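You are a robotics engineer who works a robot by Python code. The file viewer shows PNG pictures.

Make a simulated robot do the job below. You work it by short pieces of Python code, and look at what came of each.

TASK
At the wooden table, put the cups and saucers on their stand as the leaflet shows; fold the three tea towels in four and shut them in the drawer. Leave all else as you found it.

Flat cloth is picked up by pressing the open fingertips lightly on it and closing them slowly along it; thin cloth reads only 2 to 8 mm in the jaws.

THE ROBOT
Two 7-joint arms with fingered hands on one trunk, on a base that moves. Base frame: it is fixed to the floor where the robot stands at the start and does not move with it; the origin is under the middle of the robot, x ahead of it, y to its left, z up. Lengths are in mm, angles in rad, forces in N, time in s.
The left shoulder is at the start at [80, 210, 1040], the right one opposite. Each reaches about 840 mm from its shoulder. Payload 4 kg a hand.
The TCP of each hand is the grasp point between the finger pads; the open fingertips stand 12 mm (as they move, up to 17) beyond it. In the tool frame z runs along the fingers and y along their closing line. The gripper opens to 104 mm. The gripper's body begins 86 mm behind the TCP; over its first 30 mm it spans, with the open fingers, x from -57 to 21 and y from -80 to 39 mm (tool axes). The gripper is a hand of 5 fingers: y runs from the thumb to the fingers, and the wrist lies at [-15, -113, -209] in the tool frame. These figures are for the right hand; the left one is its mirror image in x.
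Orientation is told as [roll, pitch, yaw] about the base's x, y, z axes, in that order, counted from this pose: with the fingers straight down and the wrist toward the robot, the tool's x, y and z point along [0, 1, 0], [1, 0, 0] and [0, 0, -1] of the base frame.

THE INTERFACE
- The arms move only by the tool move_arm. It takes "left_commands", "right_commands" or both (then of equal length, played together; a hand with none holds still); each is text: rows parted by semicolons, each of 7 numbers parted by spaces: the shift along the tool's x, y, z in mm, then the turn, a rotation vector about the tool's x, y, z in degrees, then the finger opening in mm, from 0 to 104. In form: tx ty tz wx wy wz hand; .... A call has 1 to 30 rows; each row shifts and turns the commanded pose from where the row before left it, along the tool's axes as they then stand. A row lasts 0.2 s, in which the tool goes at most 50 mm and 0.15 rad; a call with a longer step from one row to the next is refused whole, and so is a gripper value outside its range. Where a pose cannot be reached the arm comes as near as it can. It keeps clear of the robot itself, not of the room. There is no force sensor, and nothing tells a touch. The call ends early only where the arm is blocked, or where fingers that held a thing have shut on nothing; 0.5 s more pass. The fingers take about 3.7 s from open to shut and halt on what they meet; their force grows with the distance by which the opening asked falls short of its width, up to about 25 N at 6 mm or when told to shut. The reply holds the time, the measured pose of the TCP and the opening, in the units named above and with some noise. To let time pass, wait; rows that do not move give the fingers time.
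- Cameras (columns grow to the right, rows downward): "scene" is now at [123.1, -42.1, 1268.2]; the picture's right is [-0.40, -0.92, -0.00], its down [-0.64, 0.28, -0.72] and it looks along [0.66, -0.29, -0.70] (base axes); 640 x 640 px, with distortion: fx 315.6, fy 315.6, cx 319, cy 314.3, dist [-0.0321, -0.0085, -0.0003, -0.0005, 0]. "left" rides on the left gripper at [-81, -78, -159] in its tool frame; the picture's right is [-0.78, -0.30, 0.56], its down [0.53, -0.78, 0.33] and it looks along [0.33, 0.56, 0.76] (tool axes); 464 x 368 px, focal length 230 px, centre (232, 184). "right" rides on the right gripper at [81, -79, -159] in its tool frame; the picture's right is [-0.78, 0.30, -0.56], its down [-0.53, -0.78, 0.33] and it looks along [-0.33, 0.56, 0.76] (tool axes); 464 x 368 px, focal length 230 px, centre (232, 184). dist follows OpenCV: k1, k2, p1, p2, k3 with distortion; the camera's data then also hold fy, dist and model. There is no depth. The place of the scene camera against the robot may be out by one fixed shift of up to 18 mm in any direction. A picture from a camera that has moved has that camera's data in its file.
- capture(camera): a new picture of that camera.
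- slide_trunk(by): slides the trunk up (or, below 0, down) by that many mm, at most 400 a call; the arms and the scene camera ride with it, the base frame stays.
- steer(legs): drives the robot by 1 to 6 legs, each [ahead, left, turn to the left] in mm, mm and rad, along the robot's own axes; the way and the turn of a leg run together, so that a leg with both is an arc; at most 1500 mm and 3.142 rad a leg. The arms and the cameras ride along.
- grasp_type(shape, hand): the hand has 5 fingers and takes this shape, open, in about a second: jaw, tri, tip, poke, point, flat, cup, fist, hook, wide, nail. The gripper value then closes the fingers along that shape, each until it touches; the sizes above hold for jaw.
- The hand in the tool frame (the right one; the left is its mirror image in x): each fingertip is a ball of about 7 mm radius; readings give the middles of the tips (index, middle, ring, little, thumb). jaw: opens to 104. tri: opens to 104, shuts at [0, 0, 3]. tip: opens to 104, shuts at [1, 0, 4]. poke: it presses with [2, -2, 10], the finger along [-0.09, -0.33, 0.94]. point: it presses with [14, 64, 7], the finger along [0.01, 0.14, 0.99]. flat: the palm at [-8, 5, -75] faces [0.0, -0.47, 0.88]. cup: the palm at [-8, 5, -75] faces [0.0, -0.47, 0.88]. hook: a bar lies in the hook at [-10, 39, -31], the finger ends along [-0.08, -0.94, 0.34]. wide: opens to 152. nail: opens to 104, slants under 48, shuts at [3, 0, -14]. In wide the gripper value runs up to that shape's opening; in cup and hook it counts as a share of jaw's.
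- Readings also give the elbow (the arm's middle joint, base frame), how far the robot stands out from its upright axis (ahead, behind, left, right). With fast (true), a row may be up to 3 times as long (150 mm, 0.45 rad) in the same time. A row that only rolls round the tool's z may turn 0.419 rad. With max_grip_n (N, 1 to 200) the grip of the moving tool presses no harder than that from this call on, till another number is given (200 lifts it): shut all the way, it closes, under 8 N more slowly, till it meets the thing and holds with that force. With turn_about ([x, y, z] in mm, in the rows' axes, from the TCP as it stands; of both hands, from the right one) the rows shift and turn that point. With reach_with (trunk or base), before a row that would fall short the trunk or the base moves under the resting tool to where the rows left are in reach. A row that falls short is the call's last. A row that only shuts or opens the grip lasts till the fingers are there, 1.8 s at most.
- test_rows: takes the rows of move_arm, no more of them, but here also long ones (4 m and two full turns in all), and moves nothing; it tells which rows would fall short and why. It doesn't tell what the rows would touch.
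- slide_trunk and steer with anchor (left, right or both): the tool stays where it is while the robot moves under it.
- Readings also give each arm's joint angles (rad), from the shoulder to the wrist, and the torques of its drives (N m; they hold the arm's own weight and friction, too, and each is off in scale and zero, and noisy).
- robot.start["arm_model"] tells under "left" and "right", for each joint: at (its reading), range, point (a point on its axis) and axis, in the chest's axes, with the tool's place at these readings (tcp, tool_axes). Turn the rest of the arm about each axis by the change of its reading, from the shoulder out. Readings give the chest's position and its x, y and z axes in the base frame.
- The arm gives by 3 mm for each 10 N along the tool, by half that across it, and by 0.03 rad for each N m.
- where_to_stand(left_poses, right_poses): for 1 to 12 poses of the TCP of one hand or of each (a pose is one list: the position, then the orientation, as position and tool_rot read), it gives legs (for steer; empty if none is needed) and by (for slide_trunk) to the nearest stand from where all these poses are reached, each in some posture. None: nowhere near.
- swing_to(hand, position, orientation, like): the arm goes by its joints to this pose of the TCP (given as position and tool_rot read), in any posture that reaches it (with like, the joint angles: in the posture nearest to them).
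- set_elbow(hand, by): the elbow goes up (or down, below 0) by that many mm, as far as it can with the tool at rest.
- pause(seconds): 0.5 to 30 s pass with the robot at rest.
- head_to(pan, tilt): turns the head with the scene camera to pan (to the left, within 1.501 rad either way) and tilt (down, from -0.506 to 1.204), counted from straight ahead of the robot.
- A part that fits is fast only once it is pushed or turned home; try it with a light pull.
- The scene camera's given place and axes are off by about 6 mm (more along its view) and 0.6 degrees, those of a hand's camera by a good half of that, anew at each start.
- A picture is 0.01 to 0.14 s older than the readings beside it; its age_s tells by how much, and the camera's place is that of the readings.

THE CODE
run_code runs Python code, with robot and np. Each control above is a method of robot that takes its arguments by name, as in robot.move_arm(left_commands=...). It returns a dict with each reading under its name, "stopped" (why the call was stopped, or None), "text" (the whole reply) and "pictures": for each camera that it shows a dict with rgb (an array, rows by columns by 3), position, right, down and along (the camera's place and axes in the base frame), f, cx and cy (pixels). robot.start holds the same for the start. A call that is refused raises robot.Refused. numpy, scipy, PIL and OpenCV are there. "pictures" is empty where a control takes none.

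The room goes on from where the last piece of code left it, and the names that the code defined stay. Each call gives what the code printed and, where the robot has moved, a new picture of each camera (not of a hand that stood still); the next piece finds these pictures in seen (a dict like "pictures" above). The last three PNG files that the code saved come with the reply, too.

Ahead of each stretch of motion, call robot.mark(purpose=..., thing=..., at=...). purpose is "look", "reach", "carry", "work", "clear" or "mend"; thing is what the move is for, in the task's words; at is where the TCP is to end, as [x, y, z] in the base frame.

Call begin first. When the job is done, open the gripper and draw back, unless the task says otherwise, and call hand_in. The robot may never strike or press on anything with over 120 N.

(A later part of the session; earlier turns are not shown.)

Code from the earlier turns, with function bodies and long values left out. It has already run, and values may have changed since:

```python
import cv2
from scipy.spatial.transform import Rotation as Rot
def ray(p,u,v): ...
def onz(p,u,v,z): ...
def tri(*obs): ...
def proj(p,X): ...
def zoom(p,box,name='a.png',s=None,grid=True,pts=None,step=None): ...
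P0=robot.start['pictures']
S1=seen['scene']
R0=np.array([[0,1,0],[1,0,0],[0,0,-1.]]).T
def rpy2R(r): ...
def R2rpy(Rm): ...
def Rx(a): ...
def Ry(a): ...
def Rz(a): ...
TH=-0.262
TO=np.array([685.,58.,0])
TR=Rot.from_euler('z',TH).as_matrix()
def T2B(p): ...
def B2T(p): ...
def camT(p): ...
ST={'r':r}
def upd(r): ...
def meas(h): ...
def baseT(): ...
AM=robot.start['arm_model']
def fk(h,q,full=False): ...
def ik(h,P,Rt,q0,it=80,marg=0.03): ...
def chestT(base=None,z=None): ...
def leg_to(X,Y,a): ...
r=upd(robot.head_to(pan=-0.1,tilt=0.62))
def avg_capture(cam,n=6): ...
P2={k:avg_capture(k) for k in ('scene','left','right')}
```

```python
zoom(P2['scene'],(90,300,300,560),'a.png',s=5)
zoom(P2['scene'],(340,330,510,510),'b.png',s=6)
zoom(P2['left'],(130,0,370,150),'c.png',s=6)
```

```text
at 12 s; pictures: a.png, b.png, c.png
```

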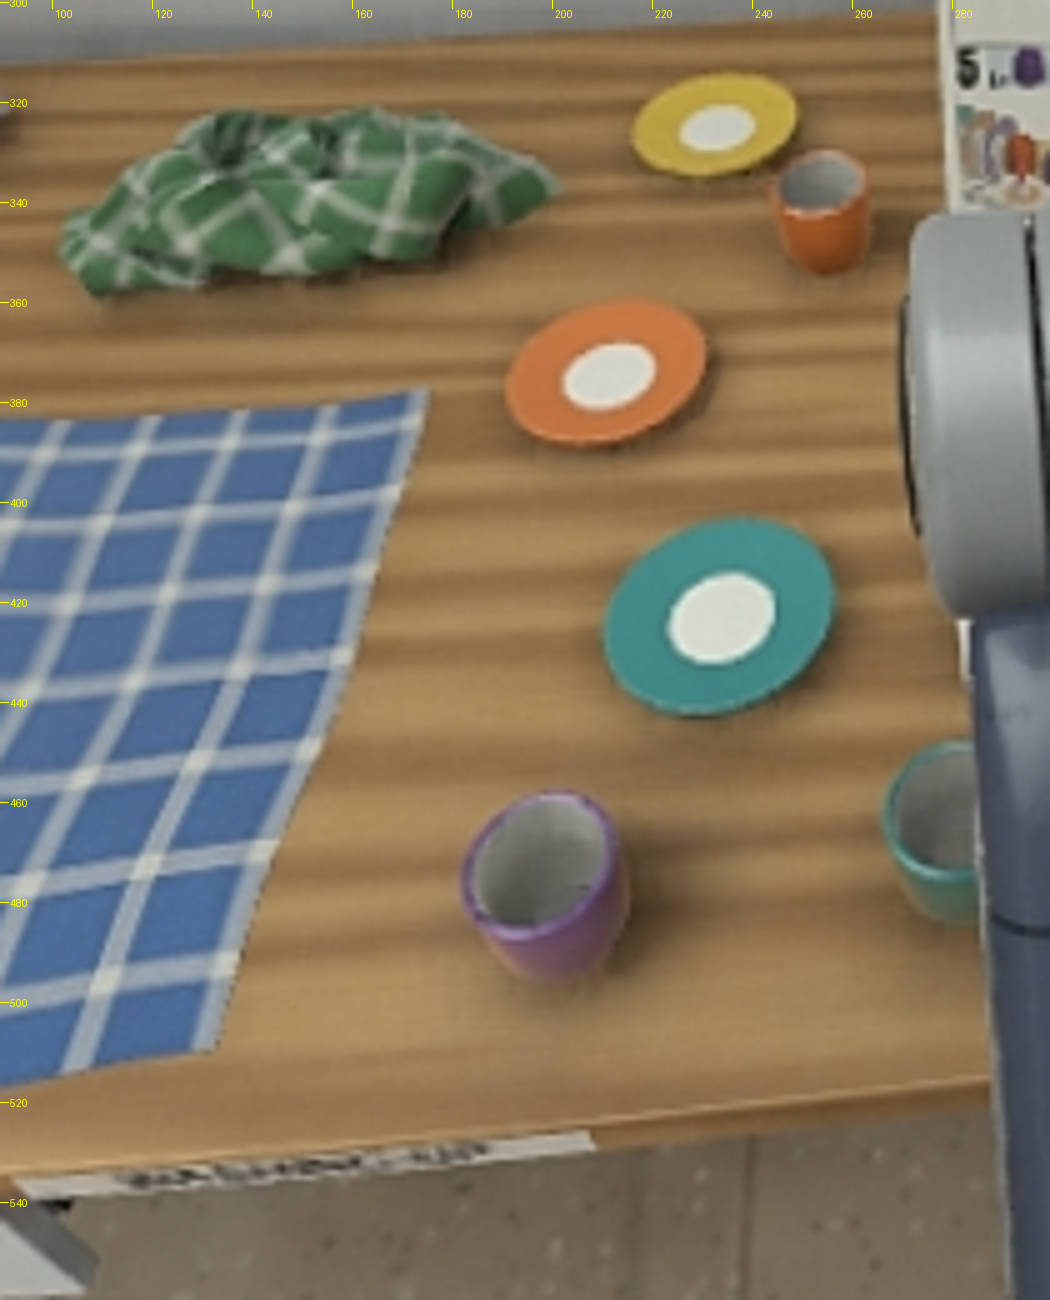

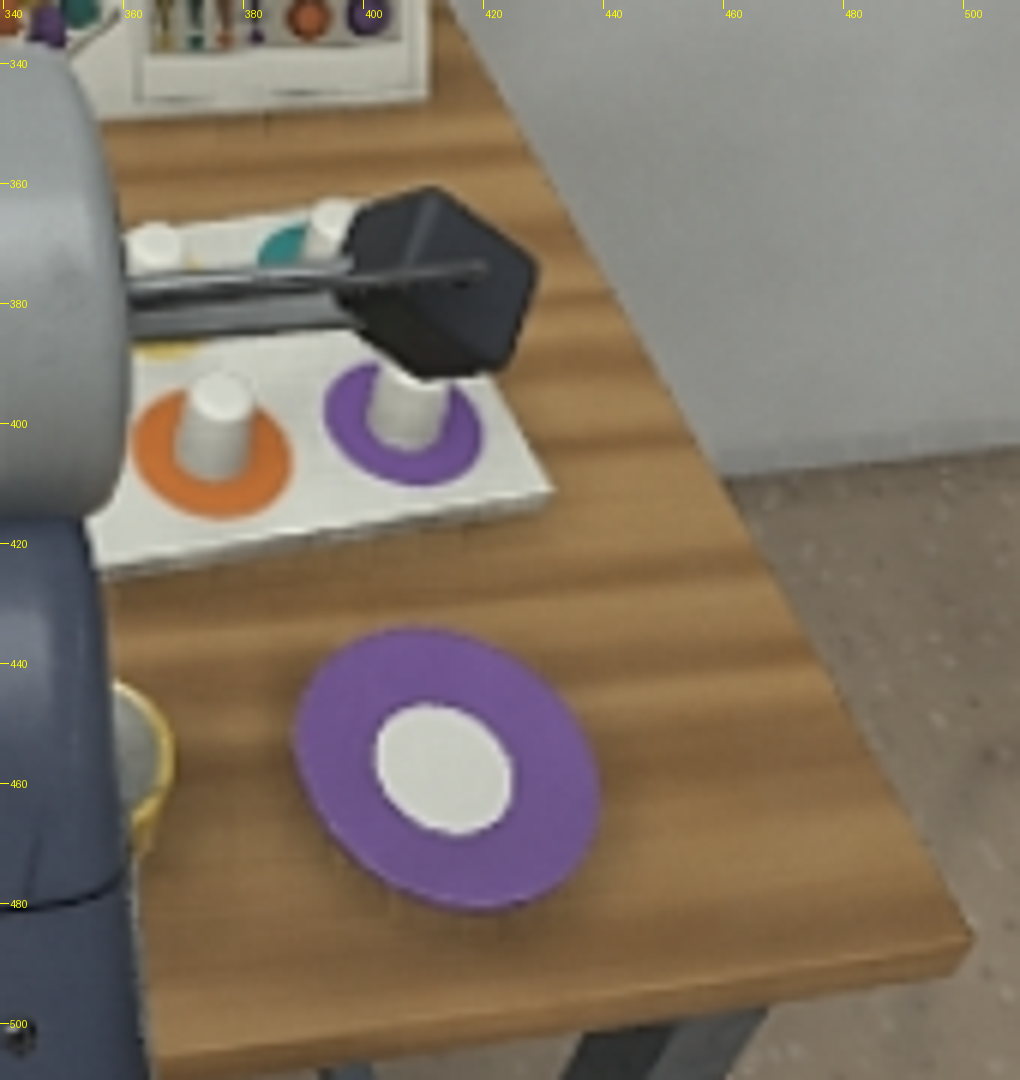

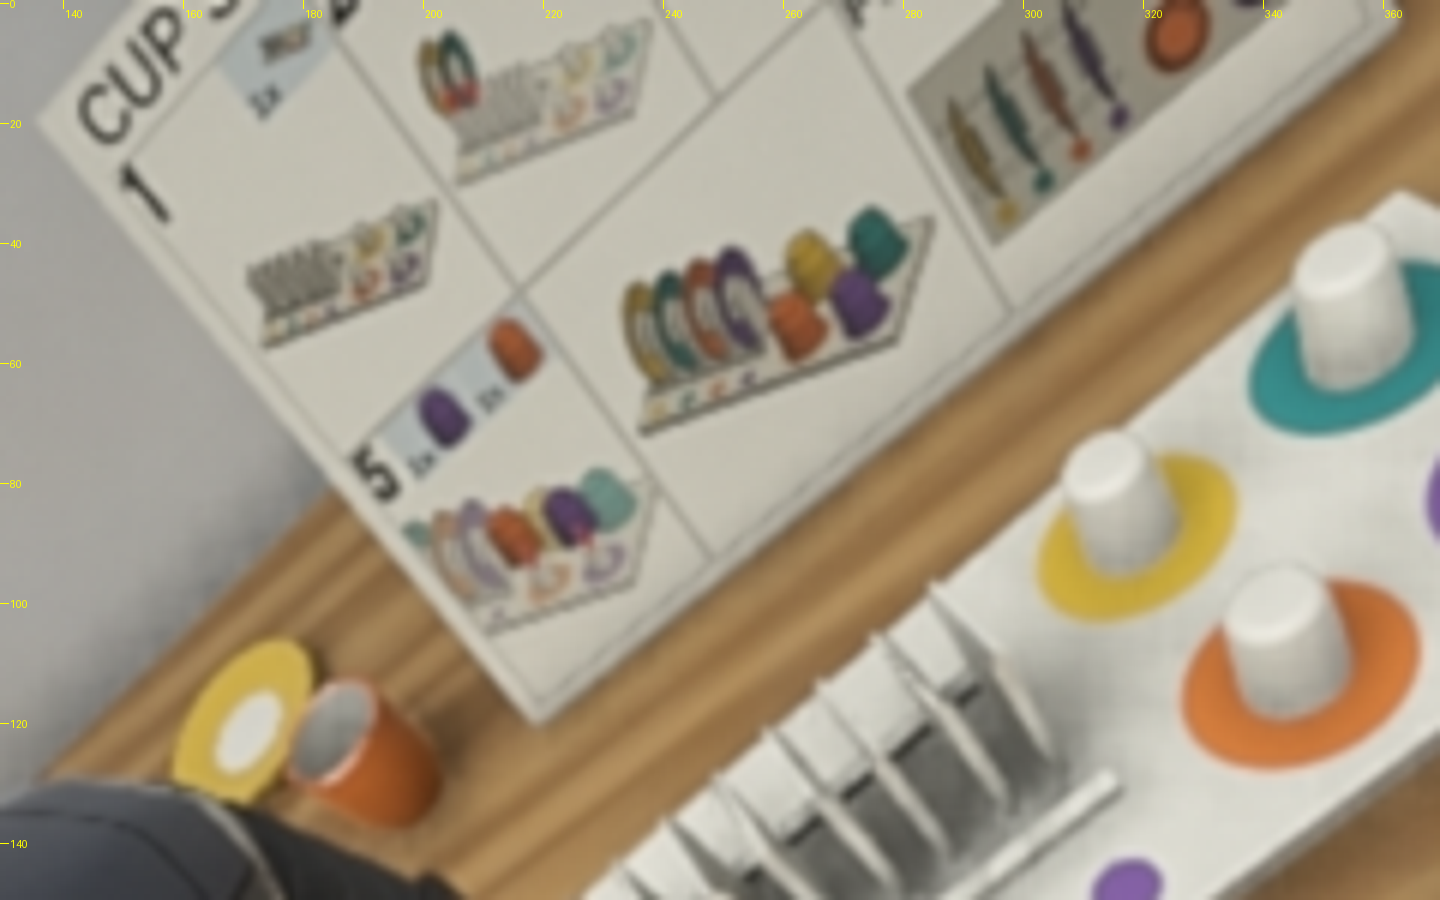

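```python
S,L,R=P2['scene'],P2['left'],P2['right']
def zc(box,s): return lambda X,Y:(box[0]+X/s-.5,box[1]+Y/s-.5)
l=zc((210,20),5); rr=zc((0,0),5); sb=zc((340,330),6); sa=zc((90,300),5); lc=zc((130,0),6); sl=zc((270,245),9)
F={
'stFR':[(L,*l(1152,250)),(R,*rr(752,847)),(S,*sb(555,490))],
'stBR':[(L,*l(767,57)),(R,*rr(901,570))],
'dotP':[(L,*l(540,641)),(R,*rr(218,509))],
'dotO':[(L,*l(442,714)),(R,*rr(74,432))],
'discO':[(L,*l(684,461)),(R,*rr(478,589)),(S,*sb(212,453))],
'discP':[(L,*l(905,292)),(R,*rr(688,706)),(S,*sb(403,423))],
'discY':[(L,*l(547,347)),(R,*rr(587,453))],
'discT':[(L,*l(736,190)),(R,*rr(772,570))],
'pegO':[(L,*l(663,404)),(R,*rr(489,534)),(S,*sb(222,396))],
'pegP':[(L,*l(897,216)),(R,*rr(712,663))],
'pegY':[(L,*l(521,287)),(R,*rr(602,396)),(S,*sb(157,246))],
'pegT':[(L,*l(719,114)),(R,*rr(797,525)),(S,*sb(336,219))],
'sPwhite':[(L,*l(1143,656)),(R,*rr(373,956)),(S,*sb(444,768))],
'd8backtop':[(L,*l(378,386)),(R,*rr(401,258))],
'd8fronttop':[(L,*l(437,450)),(R,*rr(331,315))],
'd8frontbot':[(L,*l(484,543)),(R,*rr(335,441))],
'd7backtop':[(L,*l(330,429)),(R,*rr(338,211))],
'd6backtop':[(L,*l(284,468)),(R,*rr(265,167))],
'd5backtop':[(L,*l(240,508)),(R,*rr(195,116))],
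'd4backtop':[(L,*l(197,546)),(R,*rr(118,70))],
'railR':[(L,*l(529,545)),(R,*rr(333,471))],
'leafBR':[(L,*lc(1400,28)),(R,*rr(1030,547)),(S,*sb(431,99))],
'leafTL':[(L,*lc(36,122)),(S,*sl(47,100))],
'leafTR':[(R,*rr(1408,35)),(S,*sl(1260,64))],
'tabFR':[(R,138.5,277),(S,*sb(973,933))],
'sT':[(L,211,211.5),(S,*sa(722,618))],
'sY':[(L,*lc(248,732)),(S,*sa(718,128))],
'cO':[(L,*lc(335,730)),(S,*sa(821,182))],
}
for k,v in F.items(): print(k,*tri(*v))
```

```text
stFR [  186.7 -1350.2   888.5] [2.6, 1.8, 4.3]
stBR [  359.1 -1338.9   885.7] [0.6, 0.6]
dotP [  193.  -1140.    881.2] [0.1, 0.1]
dotO [  190.9 -1095.2   879. ] [0.5, 0.5]
discO [  222.1 -1215.3   887.2] [2.3, 2.8, 5.0]
discP [  226.5 -1299.6   889.5] [2.8, 2.0, 4.8]
discY [  304.8 -1209.5   887.4] [0.5, 0.5]
discT [  308.8 -1294.    889.6] [0.3, 0.3]
pegO [  222.9 -1215.3   922.1] [2.2, 2.6, 4.9]
pegP [  226.1 -1300.9   923.3] [0.2, 0.2]
pegY [  309.  -1208.5   921.9] [1.8, 3.2, 4.7]
pegT [  315.3 -1293.6   922.3] [2.3, 4.0, 5.4]
sPwhite [   80.3 -1267.3   879.3] [3.5, 1.6, 4.6]
d8backtop [  279.2 -1145.1   951.9] [2.5, 2.5]
d8fronttop [  239.6 -1147.4   950.9] [0.5, 0.5]
d8frontbot [  245.6 -1145.4   880.5] [1.2, 1.2]
d7backtop [  280.8 -1122.4   949.5] [1.6, 1.6]
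d6backtop [  277.8 -1100.5   950.3] [2.3, 2.3]
d5backtop [  278.  -1077.9   949. ] [1.4, 1.4]
d4backtop [  276.3 -1055.8   948. ] [1.9, 1.9]
railR [  226.3 -1157.1   890.3] [0.1, 0.1]
leafBR [  440.5 -1388.    874.9] [3.1, 1.5, 4.5]
leafTL [ 609.7 -981.  1127.8] [3.3, 3.3]
leafTR [  593.  -1391.9  1125.9] [3.7, 3.7]
tabFR [    2.1 -1432.3   872.3] [3.7, 3.7]
sT [ 219.  -864.7  873.4] [4.0, 4.0]
sY [ 611.7 -819.9  876.5] [4.9, 4.9]
cO [ 491.1 -901.6  920.6] [4.5, 4.5]
at 12 s; pictures: none, as the robot has not moved
```

```python
from scipy import ndimage as ndi
def edge_pts(p,uv,rin,rout,n=48,mode='first',thr=25):
    """radial edge points: from colour at the seed band to the first strong change"""
    img=p['rgb'].astype(float); out=[]
    for a in np.linspace(0,2*np.pi,n,endpoint=False):
        rs=np.arange(rin,rout,0.25)
        u=uv[0]+rs*np.cos(a);v=uv[1]+rs*np.sin(a)
        if u.min()<1 or v.min()<1 or u.max()>img.shape[1]-2 or v.max()>img.shape[0]-2: continue
        c=np.stack([ndi.map_coordinates(img[...,k],[v,u],order=1) for k in range(3)],1)
        g=np.linalg.norm(ndi.gaussian_filter1d(c,2,axis=0,order=1),axis=1)*4
        i=np.argmax(g); out.append((u[i],v[i],g[i]))
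    return np.array(out)
def circ_edges(p,C,r,w=2.5,n=48,gmin=12,arc=None):
    """edge points near the projected circle"""
    img=p['rgb'].astype(float); out=[]
    for a in np.linspace(0,2*np.pi,n,endpoint=False):
        if arc is not None and not arc(np.degrees(a)): continue
        e=lambda a:np.array(C)+r*np.array([np.cos(a),np.sin(a),0])
        q,q2=proj(p,[e(a),e(a+.01)]); t=(q2-q)/np.linalg.norm(q2-q); nn=np.array([t[1],-t[0]])
        s=np.arange(-w-2,w+2.01,0.25); u=q[0]+s*nn[0]; v=q[1]+s*nn[1]
        if u.min()<1 or v.min()<1 or u.max()>img.shape[1]-2 or v.max()>img.shape[0]-2: continue
        c=np.stack([ndi.map_coordinates(img[...,k],[v,u],order=3,prefilter=False) for k in range(3)],1)
        g=np.linalg.norm(ndi.gaussian_filter1d(c,1.5,axis=0,order=1),axis=1)*4
        g[np.abs(s)>w]=0; i=np.argmax(g)
        if g[i]<gmin or abs(s[i])>=w-0.01: continue
        d=0.5*(g[i-1]-g[i+1])/(g[i-1]-2*g[i]+g[i+1]-1e-9)
        out.append(q+(s[i]+.25*d)*nn)
    return np.array(out)
def rays(p,uv):
    uv=np.array(uv,float).reshape(-1,2)
    if p.get('dist') is not None:
        K=np.array([[p['f'],0,p['cx']],[0,p.get('fy',p['f']),p['cy']],[0,0,1.]])
        xy=cv2.undistortPoints(uv[:,None,:],K,np.array(p['dist'],float))[:,0]
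    else: xy=(uv-[p['cx'],p['cy']])/p['f']
    return xy[:,:1]*p['right']+xy[:,1:]*p['down']+p['along']
def onzs(p,uv,z):
    d=rays(p,uv); o=np.array(p['position']); return o+d*((z-o[2])/d[:,2])[:,None]
from scipy.optimize import least_squares
def fit_circ(p,uv,z,r,it=3,w=3,arc=None,fixr=False):
    C=onz(p,*uv,z)
    for k in range(it):
        E=circ_edges(p,C,r,w=w if k<it-1 else 1.5,arc=arc); X=onzs(p,E,z)
        s=least_squares(lambda x:np.hypot(X[:,0]-x[0],X[:,1]-x[1])-(r if fixr else x[2]),[C[0],C[1],r],loss='soft_l1',f_scale=.5)
        C=np.array([s.x[0],s.x[1],z]); r=s.x[2]
    return C,r,E,np.median(np.abs(s.fun))
CI={}
def addc(name,cams,z,r,**k):
    for cn,p,uv in cams:
        C,r2,E,res=fit_circ(p,uv,z,r,**k); CI.setdefault(name,[]).append((cn,p,E)); print(name,cn,C,round(r2,1),len(E),round(res,2))
cn=lambda p:'left' if p is L else 'right' if p is R else 'scene'
for k,z,r_ in [('dotP',881,10),('dotO',881,10),('discO',883,33),('discP',883,33),('discY',883,33),('discT',883,33),('sPwhite',877,25)]:
    addc(k,[(cn(p),p,(u,v)) for p,u,v in F[k]],z,r_)
addc('dotT',[('left',L,l(350,783))],881,10); addc('dotY',[('left',L,l(263,849))],881,10)
addc('sPrim',[('left',L,l(1143,651)),('right',R,rr(362,953)),('scene',S,sb(446,768))],885,57)
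addc('sTwhite',[('left',L,(211,211.5)),('scene',S,sa(722,618))],874,25)
addc('sTrim',[('left',L,(210,211.5)),('scene',S,sa(720,616))],880,57)
addc('sOwhite',[('scene',S,sa(609,376))],874,25)
addc('sOrim',[('scene',S,sa(607,372))],880,57)
addc('sYwhite',[('left',L,lc(248,732)),('scene',S,sa(718,128))],874,25)
addc('sYrim',[('left',L,lc(243,726)),('scene',S,sa(715,124))],880,57)
for nm,p in (('a',S),('b',L),('c',R)):
    pts=np.vstack([E for v in CI.values() for c,q,E in v if q is p])
    zoom(p,{'a':(180,300,460,500),'b':(150,20,464,270),'c':(0,0,230,230)}[nm],nm+'.png',s=5,pts=pts)
```

```text
dotP left [  193.3 -1139.5   881. ] 10.9 48 0.05
dotP right [  192.7 -1140.3   881. ] 10.9 48 0.06
dotO left [  190. -1095.   881.] 10.8 48 0.08
dotO right [  189.3 -1096.8   881. ] 10.9 48 0.07
discO left [  223.5 -1216.2   883. ] 33.6 43 0.08
discO right [  222.8 -1216.2   883. ] 33.2 45 0.09
discO scene [  231.8 -1215.2   883. ] 33.9 40 0.29
discP left [  229.8 -1302.7   883. ] 33.6 41 0.06
discP right [  229.5 -1301.    883. ] 33.2 46 0.1
discP scene [  237.4 -1301.3   883. ] 33.6 43 0.13
discY left [  310.1 -1209.6   883. ] 33.4 42 0.08
discY right [  308.  -1209.6   883. ] 33.1 42 0.13
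discT left [  316.3 -1296.    883. ] 33.4 43 0.09
discT right [  314.7 -1294.5   883. ] 33.1 41 0.1
sPwhite left [   78.7 -1268.1   877. ] 25.3 41 0.08
sPwhite right [   80.9 -1269.2   877. ] 24.6 48 0.08
sPwhite scene [   86.1 -1266.    877. ] 24.9 48 0.18
dotT left [  186.7 -1050.3   881. ] 10.8 48 0.06
dotY left [  183.5 -1005.8   881. ] 10.6 48 0.06
sPrim left [   77.9 -1267.2   885. ] 54.5 31 0.1
sPrim right [   80.1 -1269.2   885. ] 53.1 48 0.16
sPrim scene [   85.  -1265.1   885. ] 54.2 48 0.21
sTwhite left [ 212.9 -863.2  874. ] 26.0 48 0.12
sTwhite scene [ 223.7 -863.8  874. ] 25.3 48 0.16
sTrim left [ 212.3 -863.6  880. ] 55.1 34 0.22
sTrim scene [ 223.4 -863.5  880. ] 55.0 48 0.25
sOwhite scene [ 394.1 -783.2  874. ] 25.4 48 0.19
sOrim scene [ 393.6 -783.   880. ] 55.3 48 0.37
sYwhite left [ 607.2 -818.9  874. ] 25.8 48 0.39
sYwhite scene [ 622.4 -819.9  874. ] 25.4 48 0.44
sYrim left [ 606.4 -818.5  880. ] 55.9 39 0.65
sYrim scene [ 621.4 -819.4  880. ] 55.9 48 0.52
at 12 s; pictures: a.png, b.png, c.png
```

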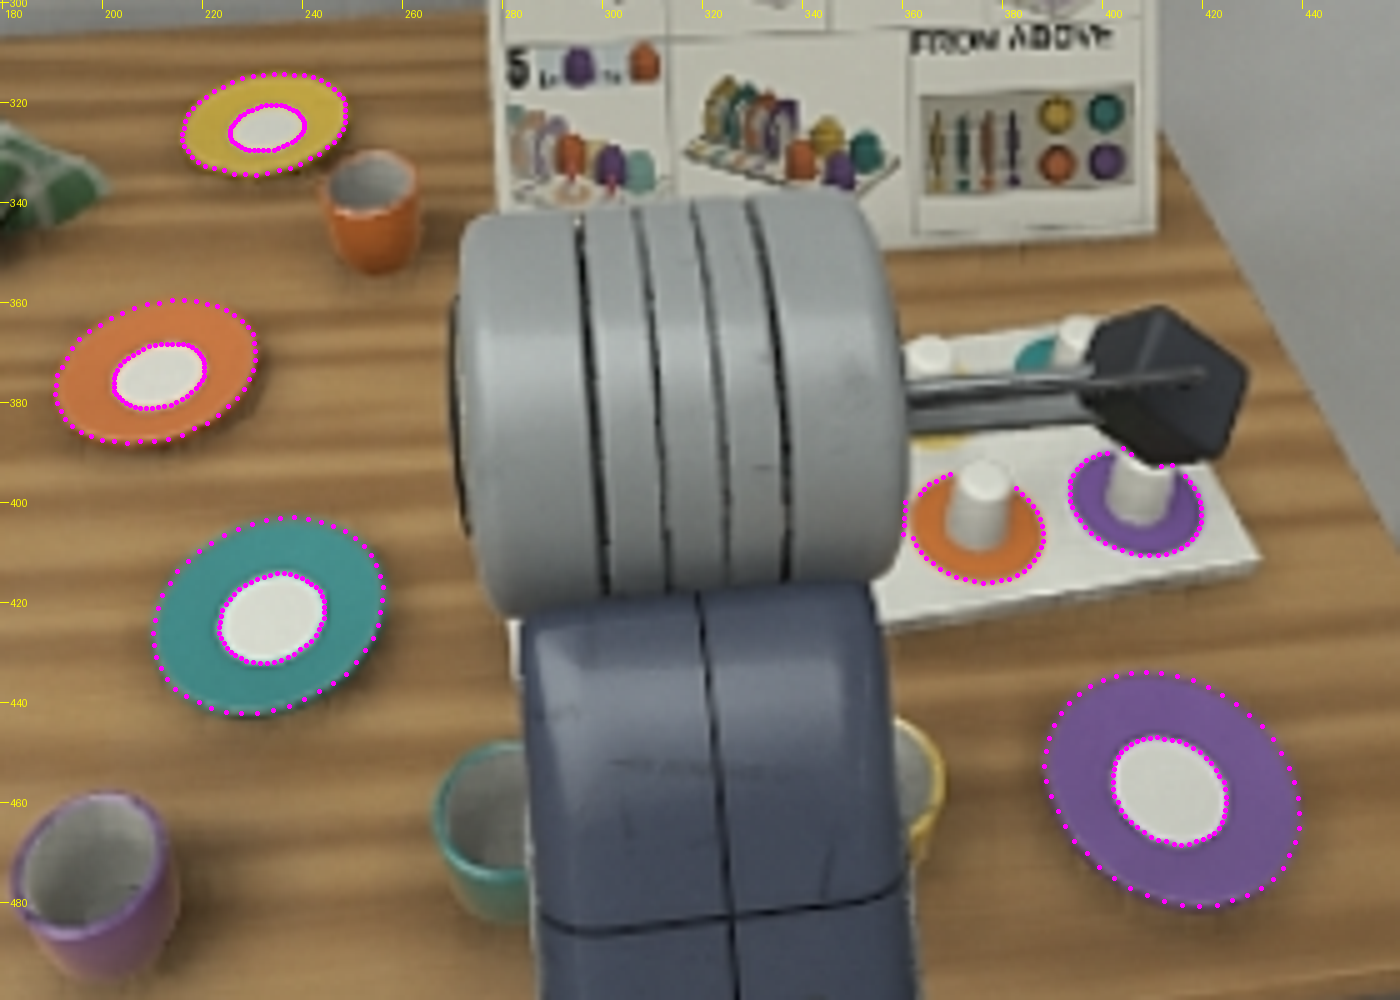

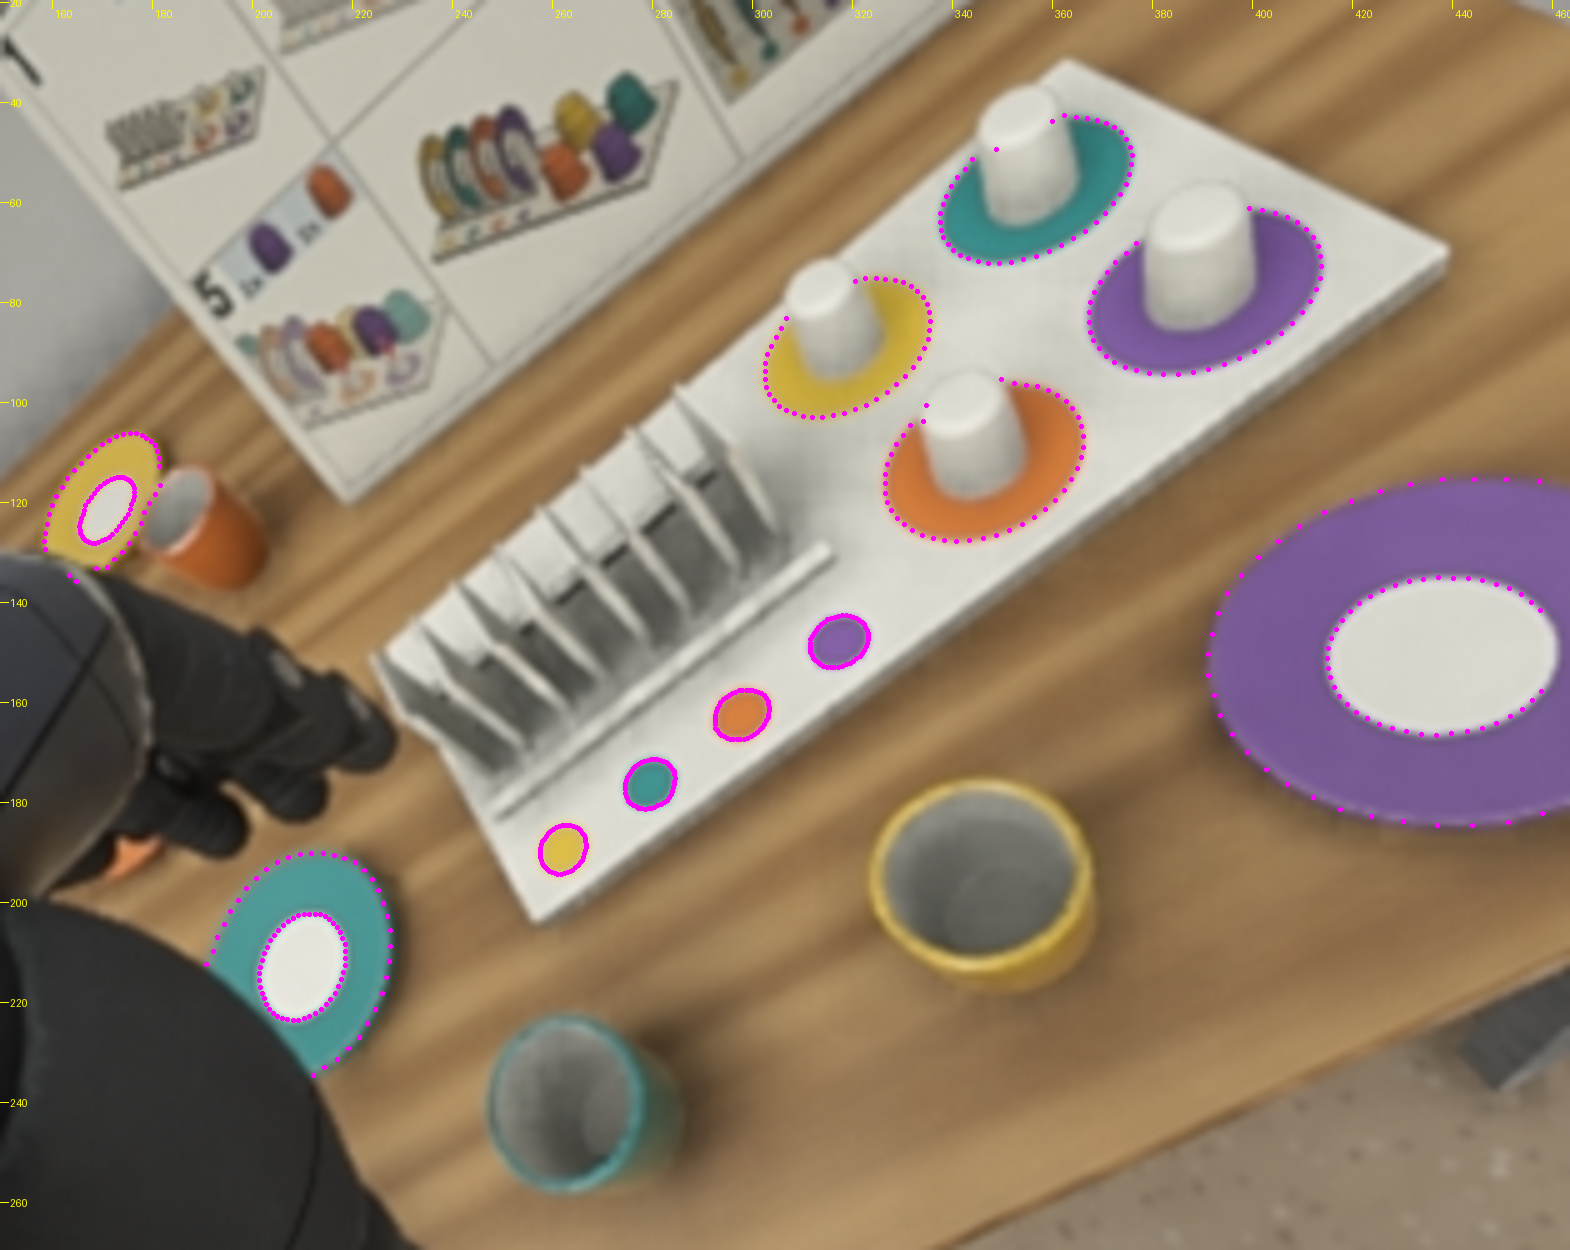

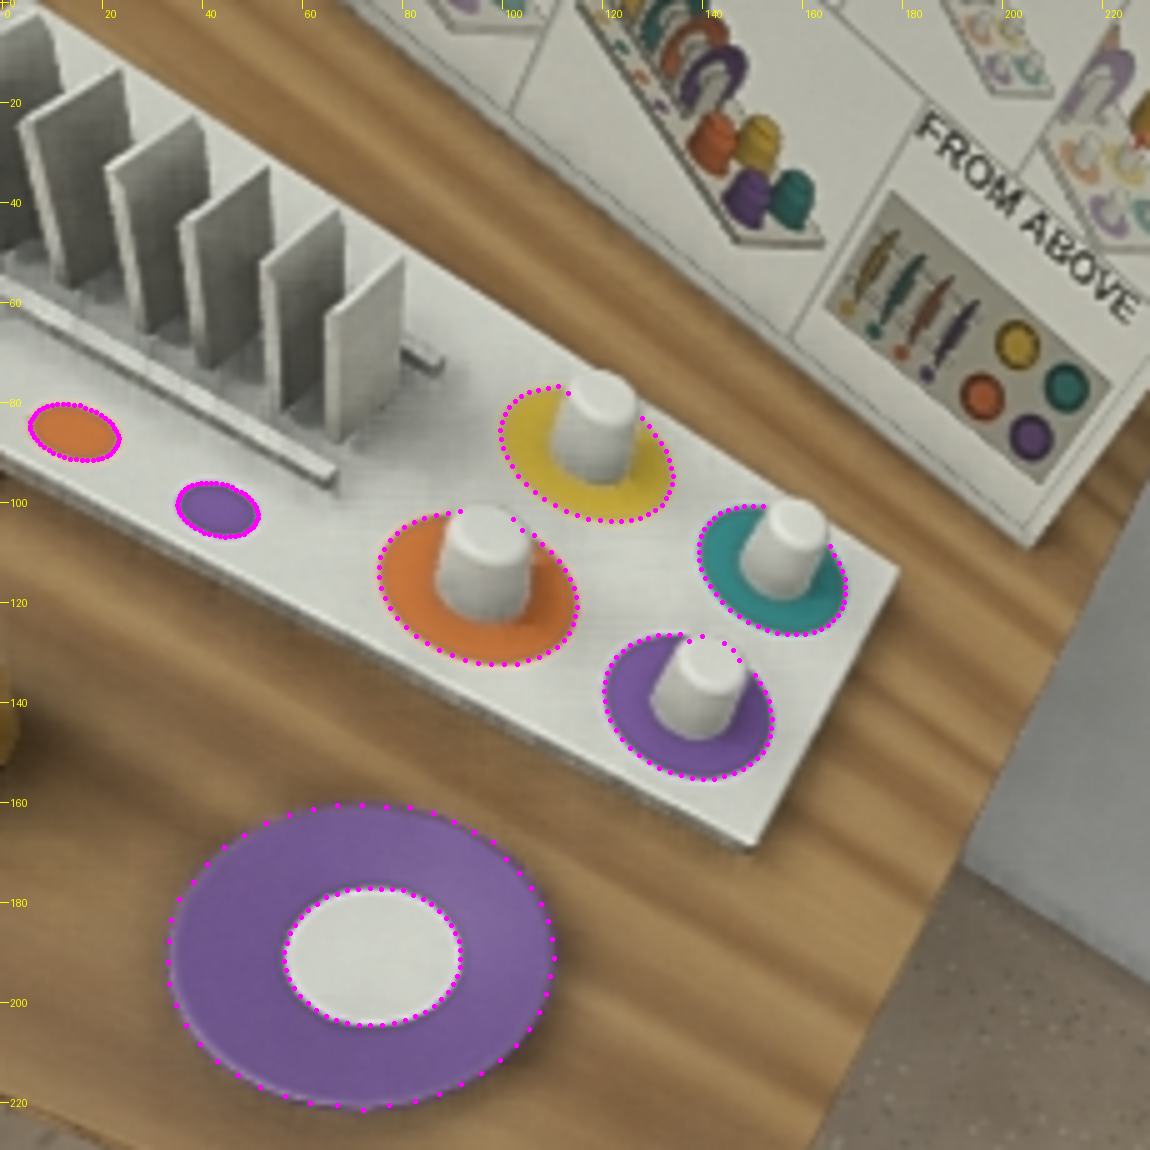

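```python
def tipsT(h,r=None):
    r=r or ST['r']; p=B2T(r[h+'_position']); Rm=TR.T@rpy2R(r[h+'_tool_rot'])
    return p+np.array(r[h+'_fingertips'])@Rm.T
def ballpts(p,C,rad,n=24):
    d=C-p['position'];d/=np.linalg.norm(d);a=np.cross(d,[0.3,0.2,1]);a/=np.linalg.norm(a);b=np.cross(d,a)
    return proj(p,[C+rad*(np.cos(t)*a+np.sin(t)*b) for t in np.linspace(0,2*np.pi,n,endpoint=False)])
def bright(p,g=0.55):
    q=dict(p); q['rgb']=(255*(p['rgb']/255.)**g).astype(np.uint8); return q
zoom(bright(R),(180,130,330,330),'a.png',s=6,pts=np.vstack([ballpts(R,c,7) for c in tipsT('right')]))
zoom(bright(L),(140,130,290,335),'b.png',s=6,pts=np.vstack([ballpts(L,c,7) for c in tipsT('left')]))
zoom(bright(S),(510,300,640,420),'c.png',s=8,pts=np.vstack([ballpts(S,c,7) for c in tipsT('right')]))
```

```text
at 12 s; pictures: a.png, b.png, c.png
```

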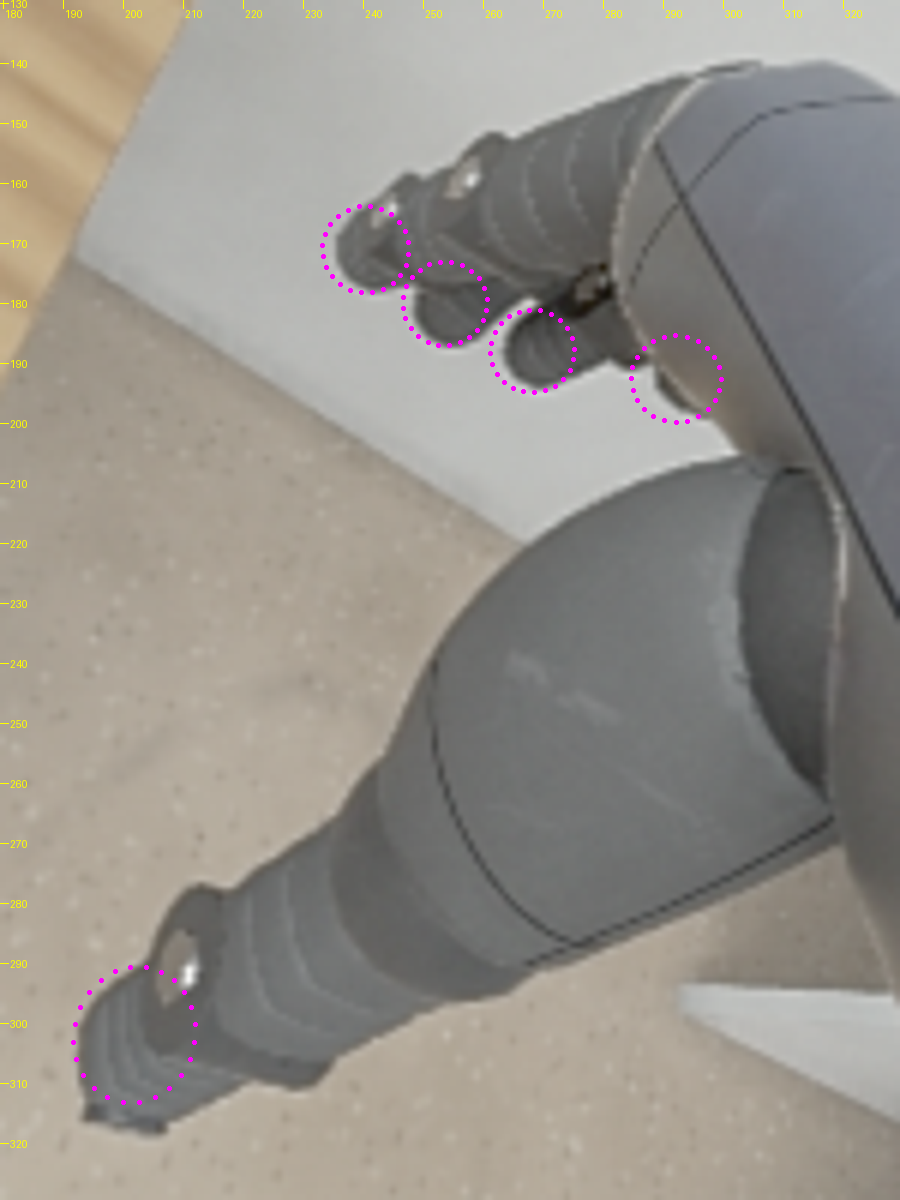

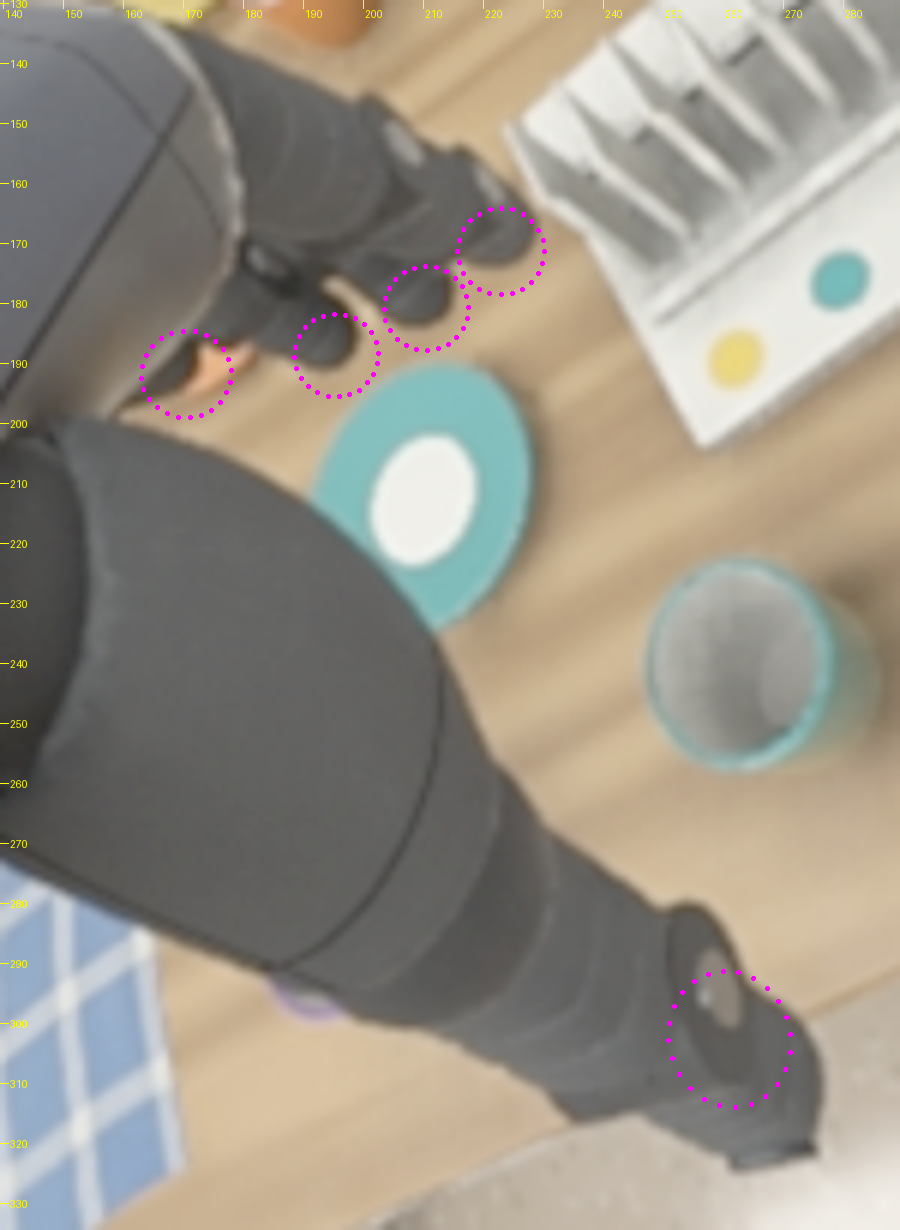

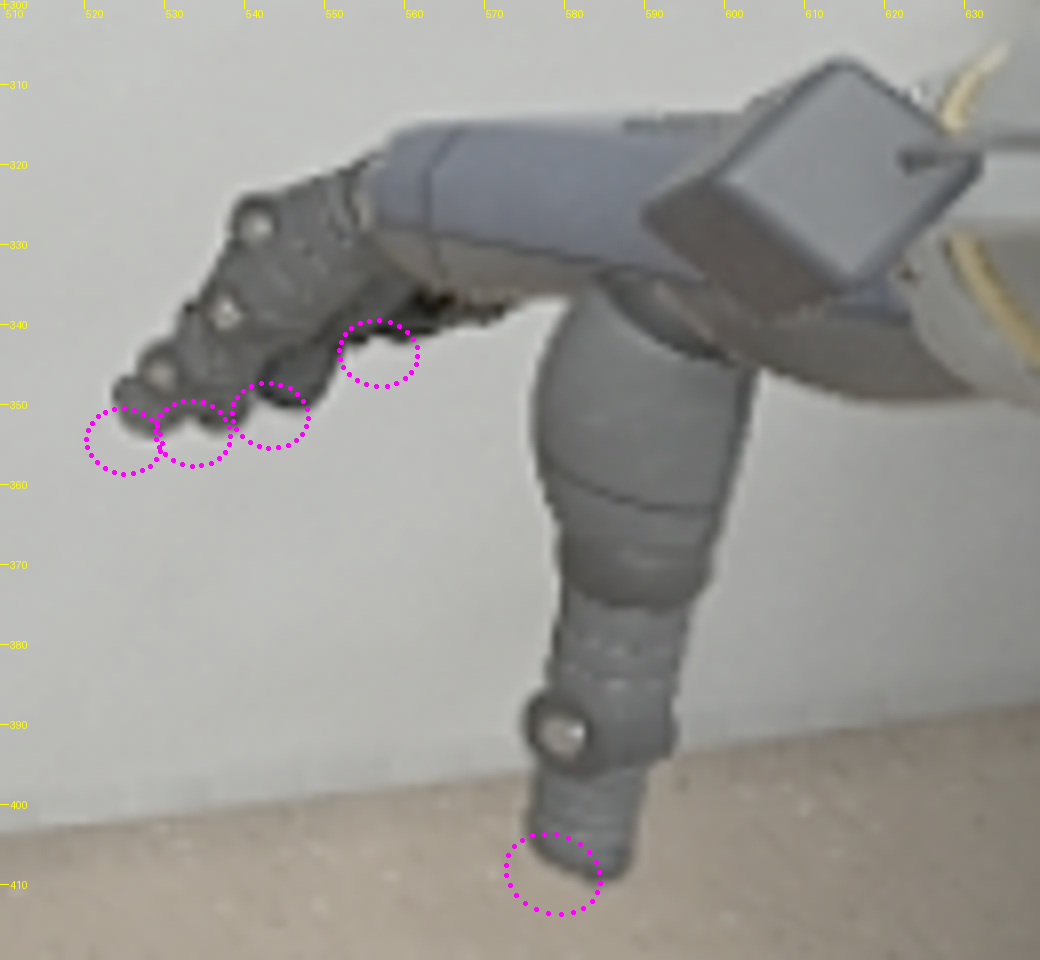

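```python
CAL={c:np.zeros(6) for c in ('scene','left','right')}
def corr(p,x):
    q=dict(p); M=np.stack([p['right'],p['down'],p['along']],1); U,_,Vt=np.linalg.svd(M); M=U@Vt
    q['position']=p['position']+M@x[:3]; M2=M@cv2.Rodrigues(np.radians(np.array(x[3:6],float)))[0]
    q['right'],q['down'],q['along']=M2.T; return q
KN=[]  # known points: cam, picture, X, (u,v), sigma
tr,tl=tipsT('right'),tipsT('left')
KN+=[('right',R,tr[0],(241.3,171.8),.8),('right',R,tr[1],(254.5,181),.8),('right',R,tr[2],(269.3,188.2),.8),('right',R,tr[4],(201.5,305),2.5)]
KN+=[('left',L,tl[0],(222.5,167.5),.8),('left',L,tl[1],(208.8,177.5),.8),('left',L,tl[2],(193,184.6),.8),('left',L,tl[4],(266.5,310),2.5)]
KN+=[('scene',S,tr[0],(527.3,350.2),.8),('scene',S,tr[1],(536.3,349.5),.8),('scene',S,tr[2],(546,346.5),.8),('scene',S,tr[4],(582,404.5),1.2)]
PT={k:[(cn(p),p,(u,v)) for p,u,v in F[k]] for k in ('stFR','stBR','pegO','pegP','pegY','pegT','leafBR','leafTL','leafTR','tabFR','railR','d8backtop','d8fronttop','d7backtop','d6backtop','d5backtop','d4backtop','cO')}
P0T={k:camT(v) for k,v in P0.items()}
s0,l0,r0=P0T['scene'],P0T['left'],P0T['right']
PT['twFL']=[('scene',s0,(240.5,278)),('left',l0,(224,51.5))]
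PT['twBR']=[('scene',s0,(411.5,190.5)),('right',r0,(355.5,124)),('scene',S,sa(429,388))]
PT['drBR']=[('scene',s0,(420,313.5)),('right',r0,(219.5,220))]
PT['drBL']=[('left',l0,(263.5,125)),('right',r0,(23.5,25))]
PT['hL']=[('scene',s0,(305,326.5)),('left',l0,(350.5,85)),('right',r0,(76,91))]
PT['hR']=[('scene',s0,(372,320.5)),('right',r0,(155,169))]
PT['sO0']=[('scene',s0,(444,188)),('right',r0,(380,154.5)),('scene',S,sa(609,376))]
PT['sY0']=[('scene',s0,(426.5,162)),('right',r0,(393,125)),('scene',S,sa(718,128)),('left',L,lc(248,732))]
ZG={k:('dots' if k[:3] in('dot','dis') else 'white' if 'white' in k else 'rim') for k in CI}
RG={k:(k[:3] if k[:3] in('dot','dis') else 'white' if 'white' in k else 'rim') for k in CI}
def BA(PT,CI,KN,ZG,RG,z0,r0_,verbose=True):
    cams=list(CAL); idx={};x0=[]
    def add(k,v): idx[k]=slice(len(x0),len(x0)+len(v)); x0.extend(v)
    for c in cams: add(c,CAL[c])
    for k,v in PT.items(): add('p'+k,tri(*[(p,*uv) for c,p,uv in v])[0])
    for g in set(ZG.values()): add('z'+g,[z0[g]])
    for g in set(RG.values()): add('r'+g,[r0_[g]])
    for k,v in CI.items(): add('c'+k,onzs(v[0][1],v[0][2],z0[ZG[k]]).mean(0)[:2])
    def res(x,det=False):
        o=[];cache={};D={}
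        def cp(c,p):
            if id(p) not in cache: cache[id(p)]=corr(p,x[idx[c]])
            return cache[id(p)]
        for c in cams: o.append(x[idx[c]]/(np.array([10,10,11,.5,.5,.5]) if c=='scene' else np.array([2.5,2.5,3.5,.3,.3,.3])))
        for c,p,X,uv,s in KN: o.append((proj(cp(c,p),X)[0]-uv)/s)
        for k,v in PT.items():
            e=[(proj(cp(c,p),x[idx['p'+k]])[0]-uv) for c,p,uv in v]; D[k]=np.array(e).ravel(); o.append(D[k]/.6)
        for k,v in CI.items():
            for j,(c,p,E) in enumerate(v):
                q=cp(c,p); X=onzs(q,E[::3],x[idx['z'+ZG[k]]][0]); d=X[:,:2]-x[idx['c'+k]]
                e=(np.hypot(d[:,0],d[:,1])-x[idx['r'+RG[k]]][0])/np.linalg.norm(X-q['position'],axis=1)*p['f']
                D[k+c+str(j)]=np.array([np.sqrt(np.median(e**2))]); o.append(e/.6)
        return D if det else np.concatenate(o)
    s=least_squares(res,np.array(x0,float),loss='soft_l1',x_scale='jac')
    cov=np.linalg.pinv(s.jac.T@s.jac); sd=np.sqrt(np.diag(cov))
    out={k:s.x[v] for k,v in idx.items()}
    for c in cams: CAL[c]=out[c]
    if verbose:
        D=res(s.x,True)
        for k,v in idx.items(): print(k,np.round(s.x[v],2).tolist(),'sd',np.round(sd[v],1).tolist(),D.get(k[1:],''))
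    return out
z0={'dots':881,'white':874,'rim':881}; r0_={'dot':11,'dis':33,'white':25,'rim':55}
O=BA(PT,CI,KN,ZG,RG,z0,r0_)
```

```text
scene [-9.23, 3.5, -1.56, -0.55, 0.17, -0.3] sd [2.8, 1.9, 1.5, 0.2, 0.2, 0.1] 
left [-0.28, 3.16, 13.41, 0.0, 0.12, 0.13] sd [0.7, 0.8, 1.4, 0.2, 0.1, 0.1] 
right [0.68, -1.95, 2.08, -0.39, -0.35, 0.09] sd [0.8, 1.0, 1.4, 0.2, 0.2, 0.1] 
pstFR [194.52, -1351.09, 865.89] sd [2.5, 1.6, 3.9] [-0.  -0.2 -0.   0.1 -0.3  0.2]
pstBR [373.13, -1338.81, 864.85] sd [4.4, 1.9, 4.5] [ 0.  0.  0. -0.]
ppegO [228.97, -1211.44, 905.19] sd [2.6, 0.9, 3.4] [-0.1 -0.2 -0.1  0.2 -0.   0.1]
ppegP [236.03, -1298.94, 904.58] sd [2.7, 1.3, 3.5] [-0.1 -0.1 -0.1  0.1]
ppegY [315.77, -1204.91, 905.94] sd [3.4, 1.1, 3.6] [-0.2  0.1 -0.   0.1  0.3 -0.2]
ppegT [322.9, -1292.32, 905.26] sd [3.6, 1.5, 3.9] [-0.1  0.3  0.2 -0.4  0.9  0. ]
pleafBR [454.75, -1389.91, 851.56] sd [6.1, 2.9, 5.9] [-0.1 -0.5 -0.2  0.7 -0.7  0.1]
pleafTL [613.55, -974.29, 1113.7] sd [9.3, 2.3, 3.4] [ 0.  -0.2 -0.2  0.2]
pleafTR [604.51, -1392.59, 1112.85] sd [7.4, 2.3, 3.2] [-0.1  0.   0.1 -0.2]
ptabFR [2.05, -1435.58, 852.43] sd [2.5, 2.1, 6.4] [-0.1 -1.5  0.8  0.4]
prailR [232.98, -1151.76, 876.36] sd [2.9, 1.2, 4.1] [-0.2 -0.2 -0.1  0.2]
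pd8backtop [287.79, -1139.8, 937.91] sd [3.6, 1.5, 4.0] [ 0.5  0.4  0.2 -0.6]
pd8fronttop [247.08, -1141.87, 937.55] sd [2.9, 1.2, 3.5] [-0.3 -0.3 -0.2  0.3]
pd7backtop [288.82, -1116.73, 936.12] sd [3.3, 1.3, 3.5] [ 0.1  0.1  0.  -0.1]
pd6backtop [285.22, -1094.79, 937.57] sd [3.5, 1.7, 3.8] [ 0.4  0.3  0.2 -0.4]
pd5backtop [284.83, -1072.08, 937.18] sd [3.3, 1.7, 3.6] [-0.1 -0.1 -0.   0.1]
pd4backtop [282.54, -1049.97, 936.78] sd [3.4, 1.9, 3.7] [ 0.2  0.1  0.1 -0.1]
pcO [496.54, -894.09, 903.53] sd [9.6, 3.4, 7.1] [-0.  -0.2 -0.1  0.2]
ptwFL [29.24, -146.59, 846.78] sd [9.5, 3.1, 5.9] [-0.3  0.7  0.1 -0.3]
ptwBR [400.56, -667.71, 849.43] sd [2.8, 2.0, 2.3] [ 0.3  0.1 -0.1 -0.1 -0.1 -0.2]
pdrBR [1.06, -570.35, 710.17] sd [4.3, 2.6, 6.1] [-0.1 -0.1  0.   0.1]
pdrBL [-1.66, -133.02, 709.44] sd [2.5, 2.0, 3.3] [ 0.1  0.1  0.  -0.1]
phL [-38.28, -274.65, 747.27] sd [1.9, 0.9, 2.5] [-0.2  0.7  0.  -0.3  0.  -0. ]
phR [-39.81, -427.87, 749.76] sd [3.3, 1.2, 5.6] [-0.6 -0.7 -0.1  0.6]
psO0 [394.61, -772.19, 854.65] sd [2.6, 2.1, 2.3] [ 0.1  0.3  0.   0.  -0.1 -0.2]
psY0 [624.88, -809.21, 853.96] sd [3.0, 2.4, 2.6] [ 0.2  0.3 -0.   0.  -0.4 -0.1  0.1 -0.2]
zrim [863.41] sd [3.0] 
zdots [866.75] sd [3.0] 
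zwhite [857.47] sd [3.0] 
rdot [10.93] sd [0.1] 
rdis [34.07] sd [0.2] 
rwhite [25.69] sd [0.2] 
rrim [55.67] sd [0.3] 
cdotP [199.27, -1134.01] sd [2.0, 0.8] 
cdotO [196.04, -1089.2] sd [2.0, 0.9] 
cdiscO [231.02, -1211.67] sd [2.2, 0.8] 
cdiscP [237.05, -1299.29] sd [2.2, 1.0] 
cdiscY [318.37, -1205.4] sd [2.7, 1.0] 
cdiscT [324.62, -1292.75] sd [2.7, 1.1] 
csPwhite [85.33, -1265.21] sd [1.5, 0.7] 
cdotT [192.82, -1044.28] sd [2.0, 1.1] 
cdotY [189.65, -999.44] sd [2.0, 1.3] 
csPrim [85.34, -1264.92] sd [1.5, 0.7] 
csTwhite [220.96, -854.81] sd [2.4, 2.1] 
csTrim [220.59, -854.86] sd [2.4, 2.0] 
csOwhite [391.37, -774.01] sd [3.5, 2.7] 
csOrim [391.01, -773.66] sd [3.5, 2.7] 
csYwhite [618.93, -811.47] sd [4.9, 2.8] 
csYrim [618.53, -811.2] sd [4.9, 2.8]
at 12 s; pictures: none, as the robot has not moved
```

```python
CAL0={k:v.copy() for k,v in CAL.items()}
f0=L['f']
for fs in (0.98,1.0,1.02,1.04):
    L['f']=f0*fs; l0['f']=f0*fs
    o=BA(PT,CI,KN,ZG,RG,z0,r0_,verbose=False)
    tot=0;n=0
    for k,v in CI.items():
        for c,p,E in v:
            if c=='left':
                q=corr(p,CAL[c]); X=onzs(q,E,o['z'+ZG[k]][0]); d=X[:,:2]-o['c'+k]
                e=(np.hypot(d[:,0],d[:,1])-o['r'+RG[k]][0])/np.linalg.norm(X-q['position'],axis=1)*p['f']; tot+=np.minimum(e**2,.25).sum(); n+=len(e)
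    print(fs,np.round(CAL['left'],2).tolist(),o['zdots'],round(np.sqrt(tot/n),3),[np.round(proj(corr(p,CAL[c]),X)[0]-uv,1).tolist() for c,p,X,uv,s in KN if c=='left'])
L['f']=f0; l0['f']=f0; CAL.update(CAL0)
Sc,Lc,Rc=corr(S,CAL['scene']),corr(L,CAL['left']),corr(R,CAL['right'])
for z in (905,910,915):
    print(z,'Y',fit_circ(Lc,l(681,876),z,28)[:2],'T',fit_circ(Lc,l(266,1104),z,28)[:2],'P',fit_circ(Sc,sa(541,866),z,28)[:2],'O',fit_circ(Sc,sa(821,182),z,28)[:2],fit_circ(Lc,lc(335,730),z,28)[:2], 'Ts',fit_circ(Sc,(281,461.5),z,28,arc=lambda a:10<a<170)[:2])
for i,uv in enumerate([(75,655),(113,622),(156,584),(197,546),(240,508),(284,468),(330,429),(378,386)]): print(i+1,onz(Lc,*l(*uv),937))
zoom(P0['right'],(380,130,440,190),'a.png',s=16); zoom(S1,(375,240,440,275),'b.png',s=16); zoom(P0['scene'],(405,150,485,205),'c.png',s=16)
```

```text
0.98 [-1.28, 1.82, 20.2, -0.36, 0.31, 0.11] [867.9] 0.178 [[0.0, -0.4], [0.3, -0.1], [0.1, 1.3], [-0.9, 2.0]]
1.0 [-0.28, 3.16, 13.41, 0.0, 0.12, 0.13] [866.7] 0.156 [[-0.2, -0.3], [0.2, -0.0], [0.2, 1.2], [-2.5, -1.7]]
1.02 [0.82, 4.58, 5.74, 0.31, -0.07, 0.13] [866.9] 0.16 [[-0.5, -0.3], [0.2, -0.1], [0.4, 1.0], [-4.3, -6.1]]
1.04 [1.78, 6.47, -1.17, 0.72, -0.23, 0.12] [866.8] 0.185 [[-0.7, -0.3], [0.1, -0.3], [0.5, 0.8], [-5.8, -9.6]]
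905 Y (array([   82.6, -1124.8,   905. ]), np.float64(28.271935151061264)) T (array([  83.1, -969.8,  905. ]), np.float64(29.94461680388643)) P (array([  77.5, -802.3,  905. ]), np.float64(29.25696847223697)) O (array([ 497.4, -894.4,  905. ]), np.float64(28.17167603431083)) (array([ 492.4, -891.4,  905. ]), np.float64(29.744222731681063)) Ts (array([  86. , -970.8,  905. ]), np.float64(28.349718871572605))
910 Y (array([   80.8, -1124.7,   910. ]), np.float64(27.88760303908841)) T (array([  81.3, -971.8,  910. ]), np.float64(29.5358563234513)) P (array([  74.8, -804. ,  910. ]), np.float64(29.02283523536582)) O (array([ 491.3, -895.3,  910. ]), np.float64(27.947762131440125)) (array([ 485.1, -894.4,  910. ]), np.float64(29.340667779132744)) Ts (array([  83.2, -971.1,  910. ]), np.float64(28.122669946208944))
915 Y (array([   79. , -1124.5,   915. ]), np.float64(27.503386235405863)) T (array([  79.5, -973.7,  915. ]), np.float64(29.127102708910556)) P (array([  72.1, -805.6,  915. ]), np.float64(28.78877201202998)) O (array([ 485.2, -896.2,  915. ]), np.float64(27.723606206883673)) (array([ 477.7, -897.5,  915. ]), np.float64(28.937057951189423)) Ts (array([  80.4, -971.4,  915. ]), np.float64(27.895636265556675))
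1 [ 276.8 -983.1  937. ]
2 [  278.3 -1004.3   937. ]
3 [  280.3 -1027.7   937. ]
4 [  282.9 -1049.9   937. ]
5 [  284.7 -1072.1   937. ]
6 [  287.1 -1094.5   937. ]
7 [  288.2 -1116.7   937. ]
8 [  290.4 -1139.6   937. ]
at 12 s; pictures: a.png, b.png, c.png
```

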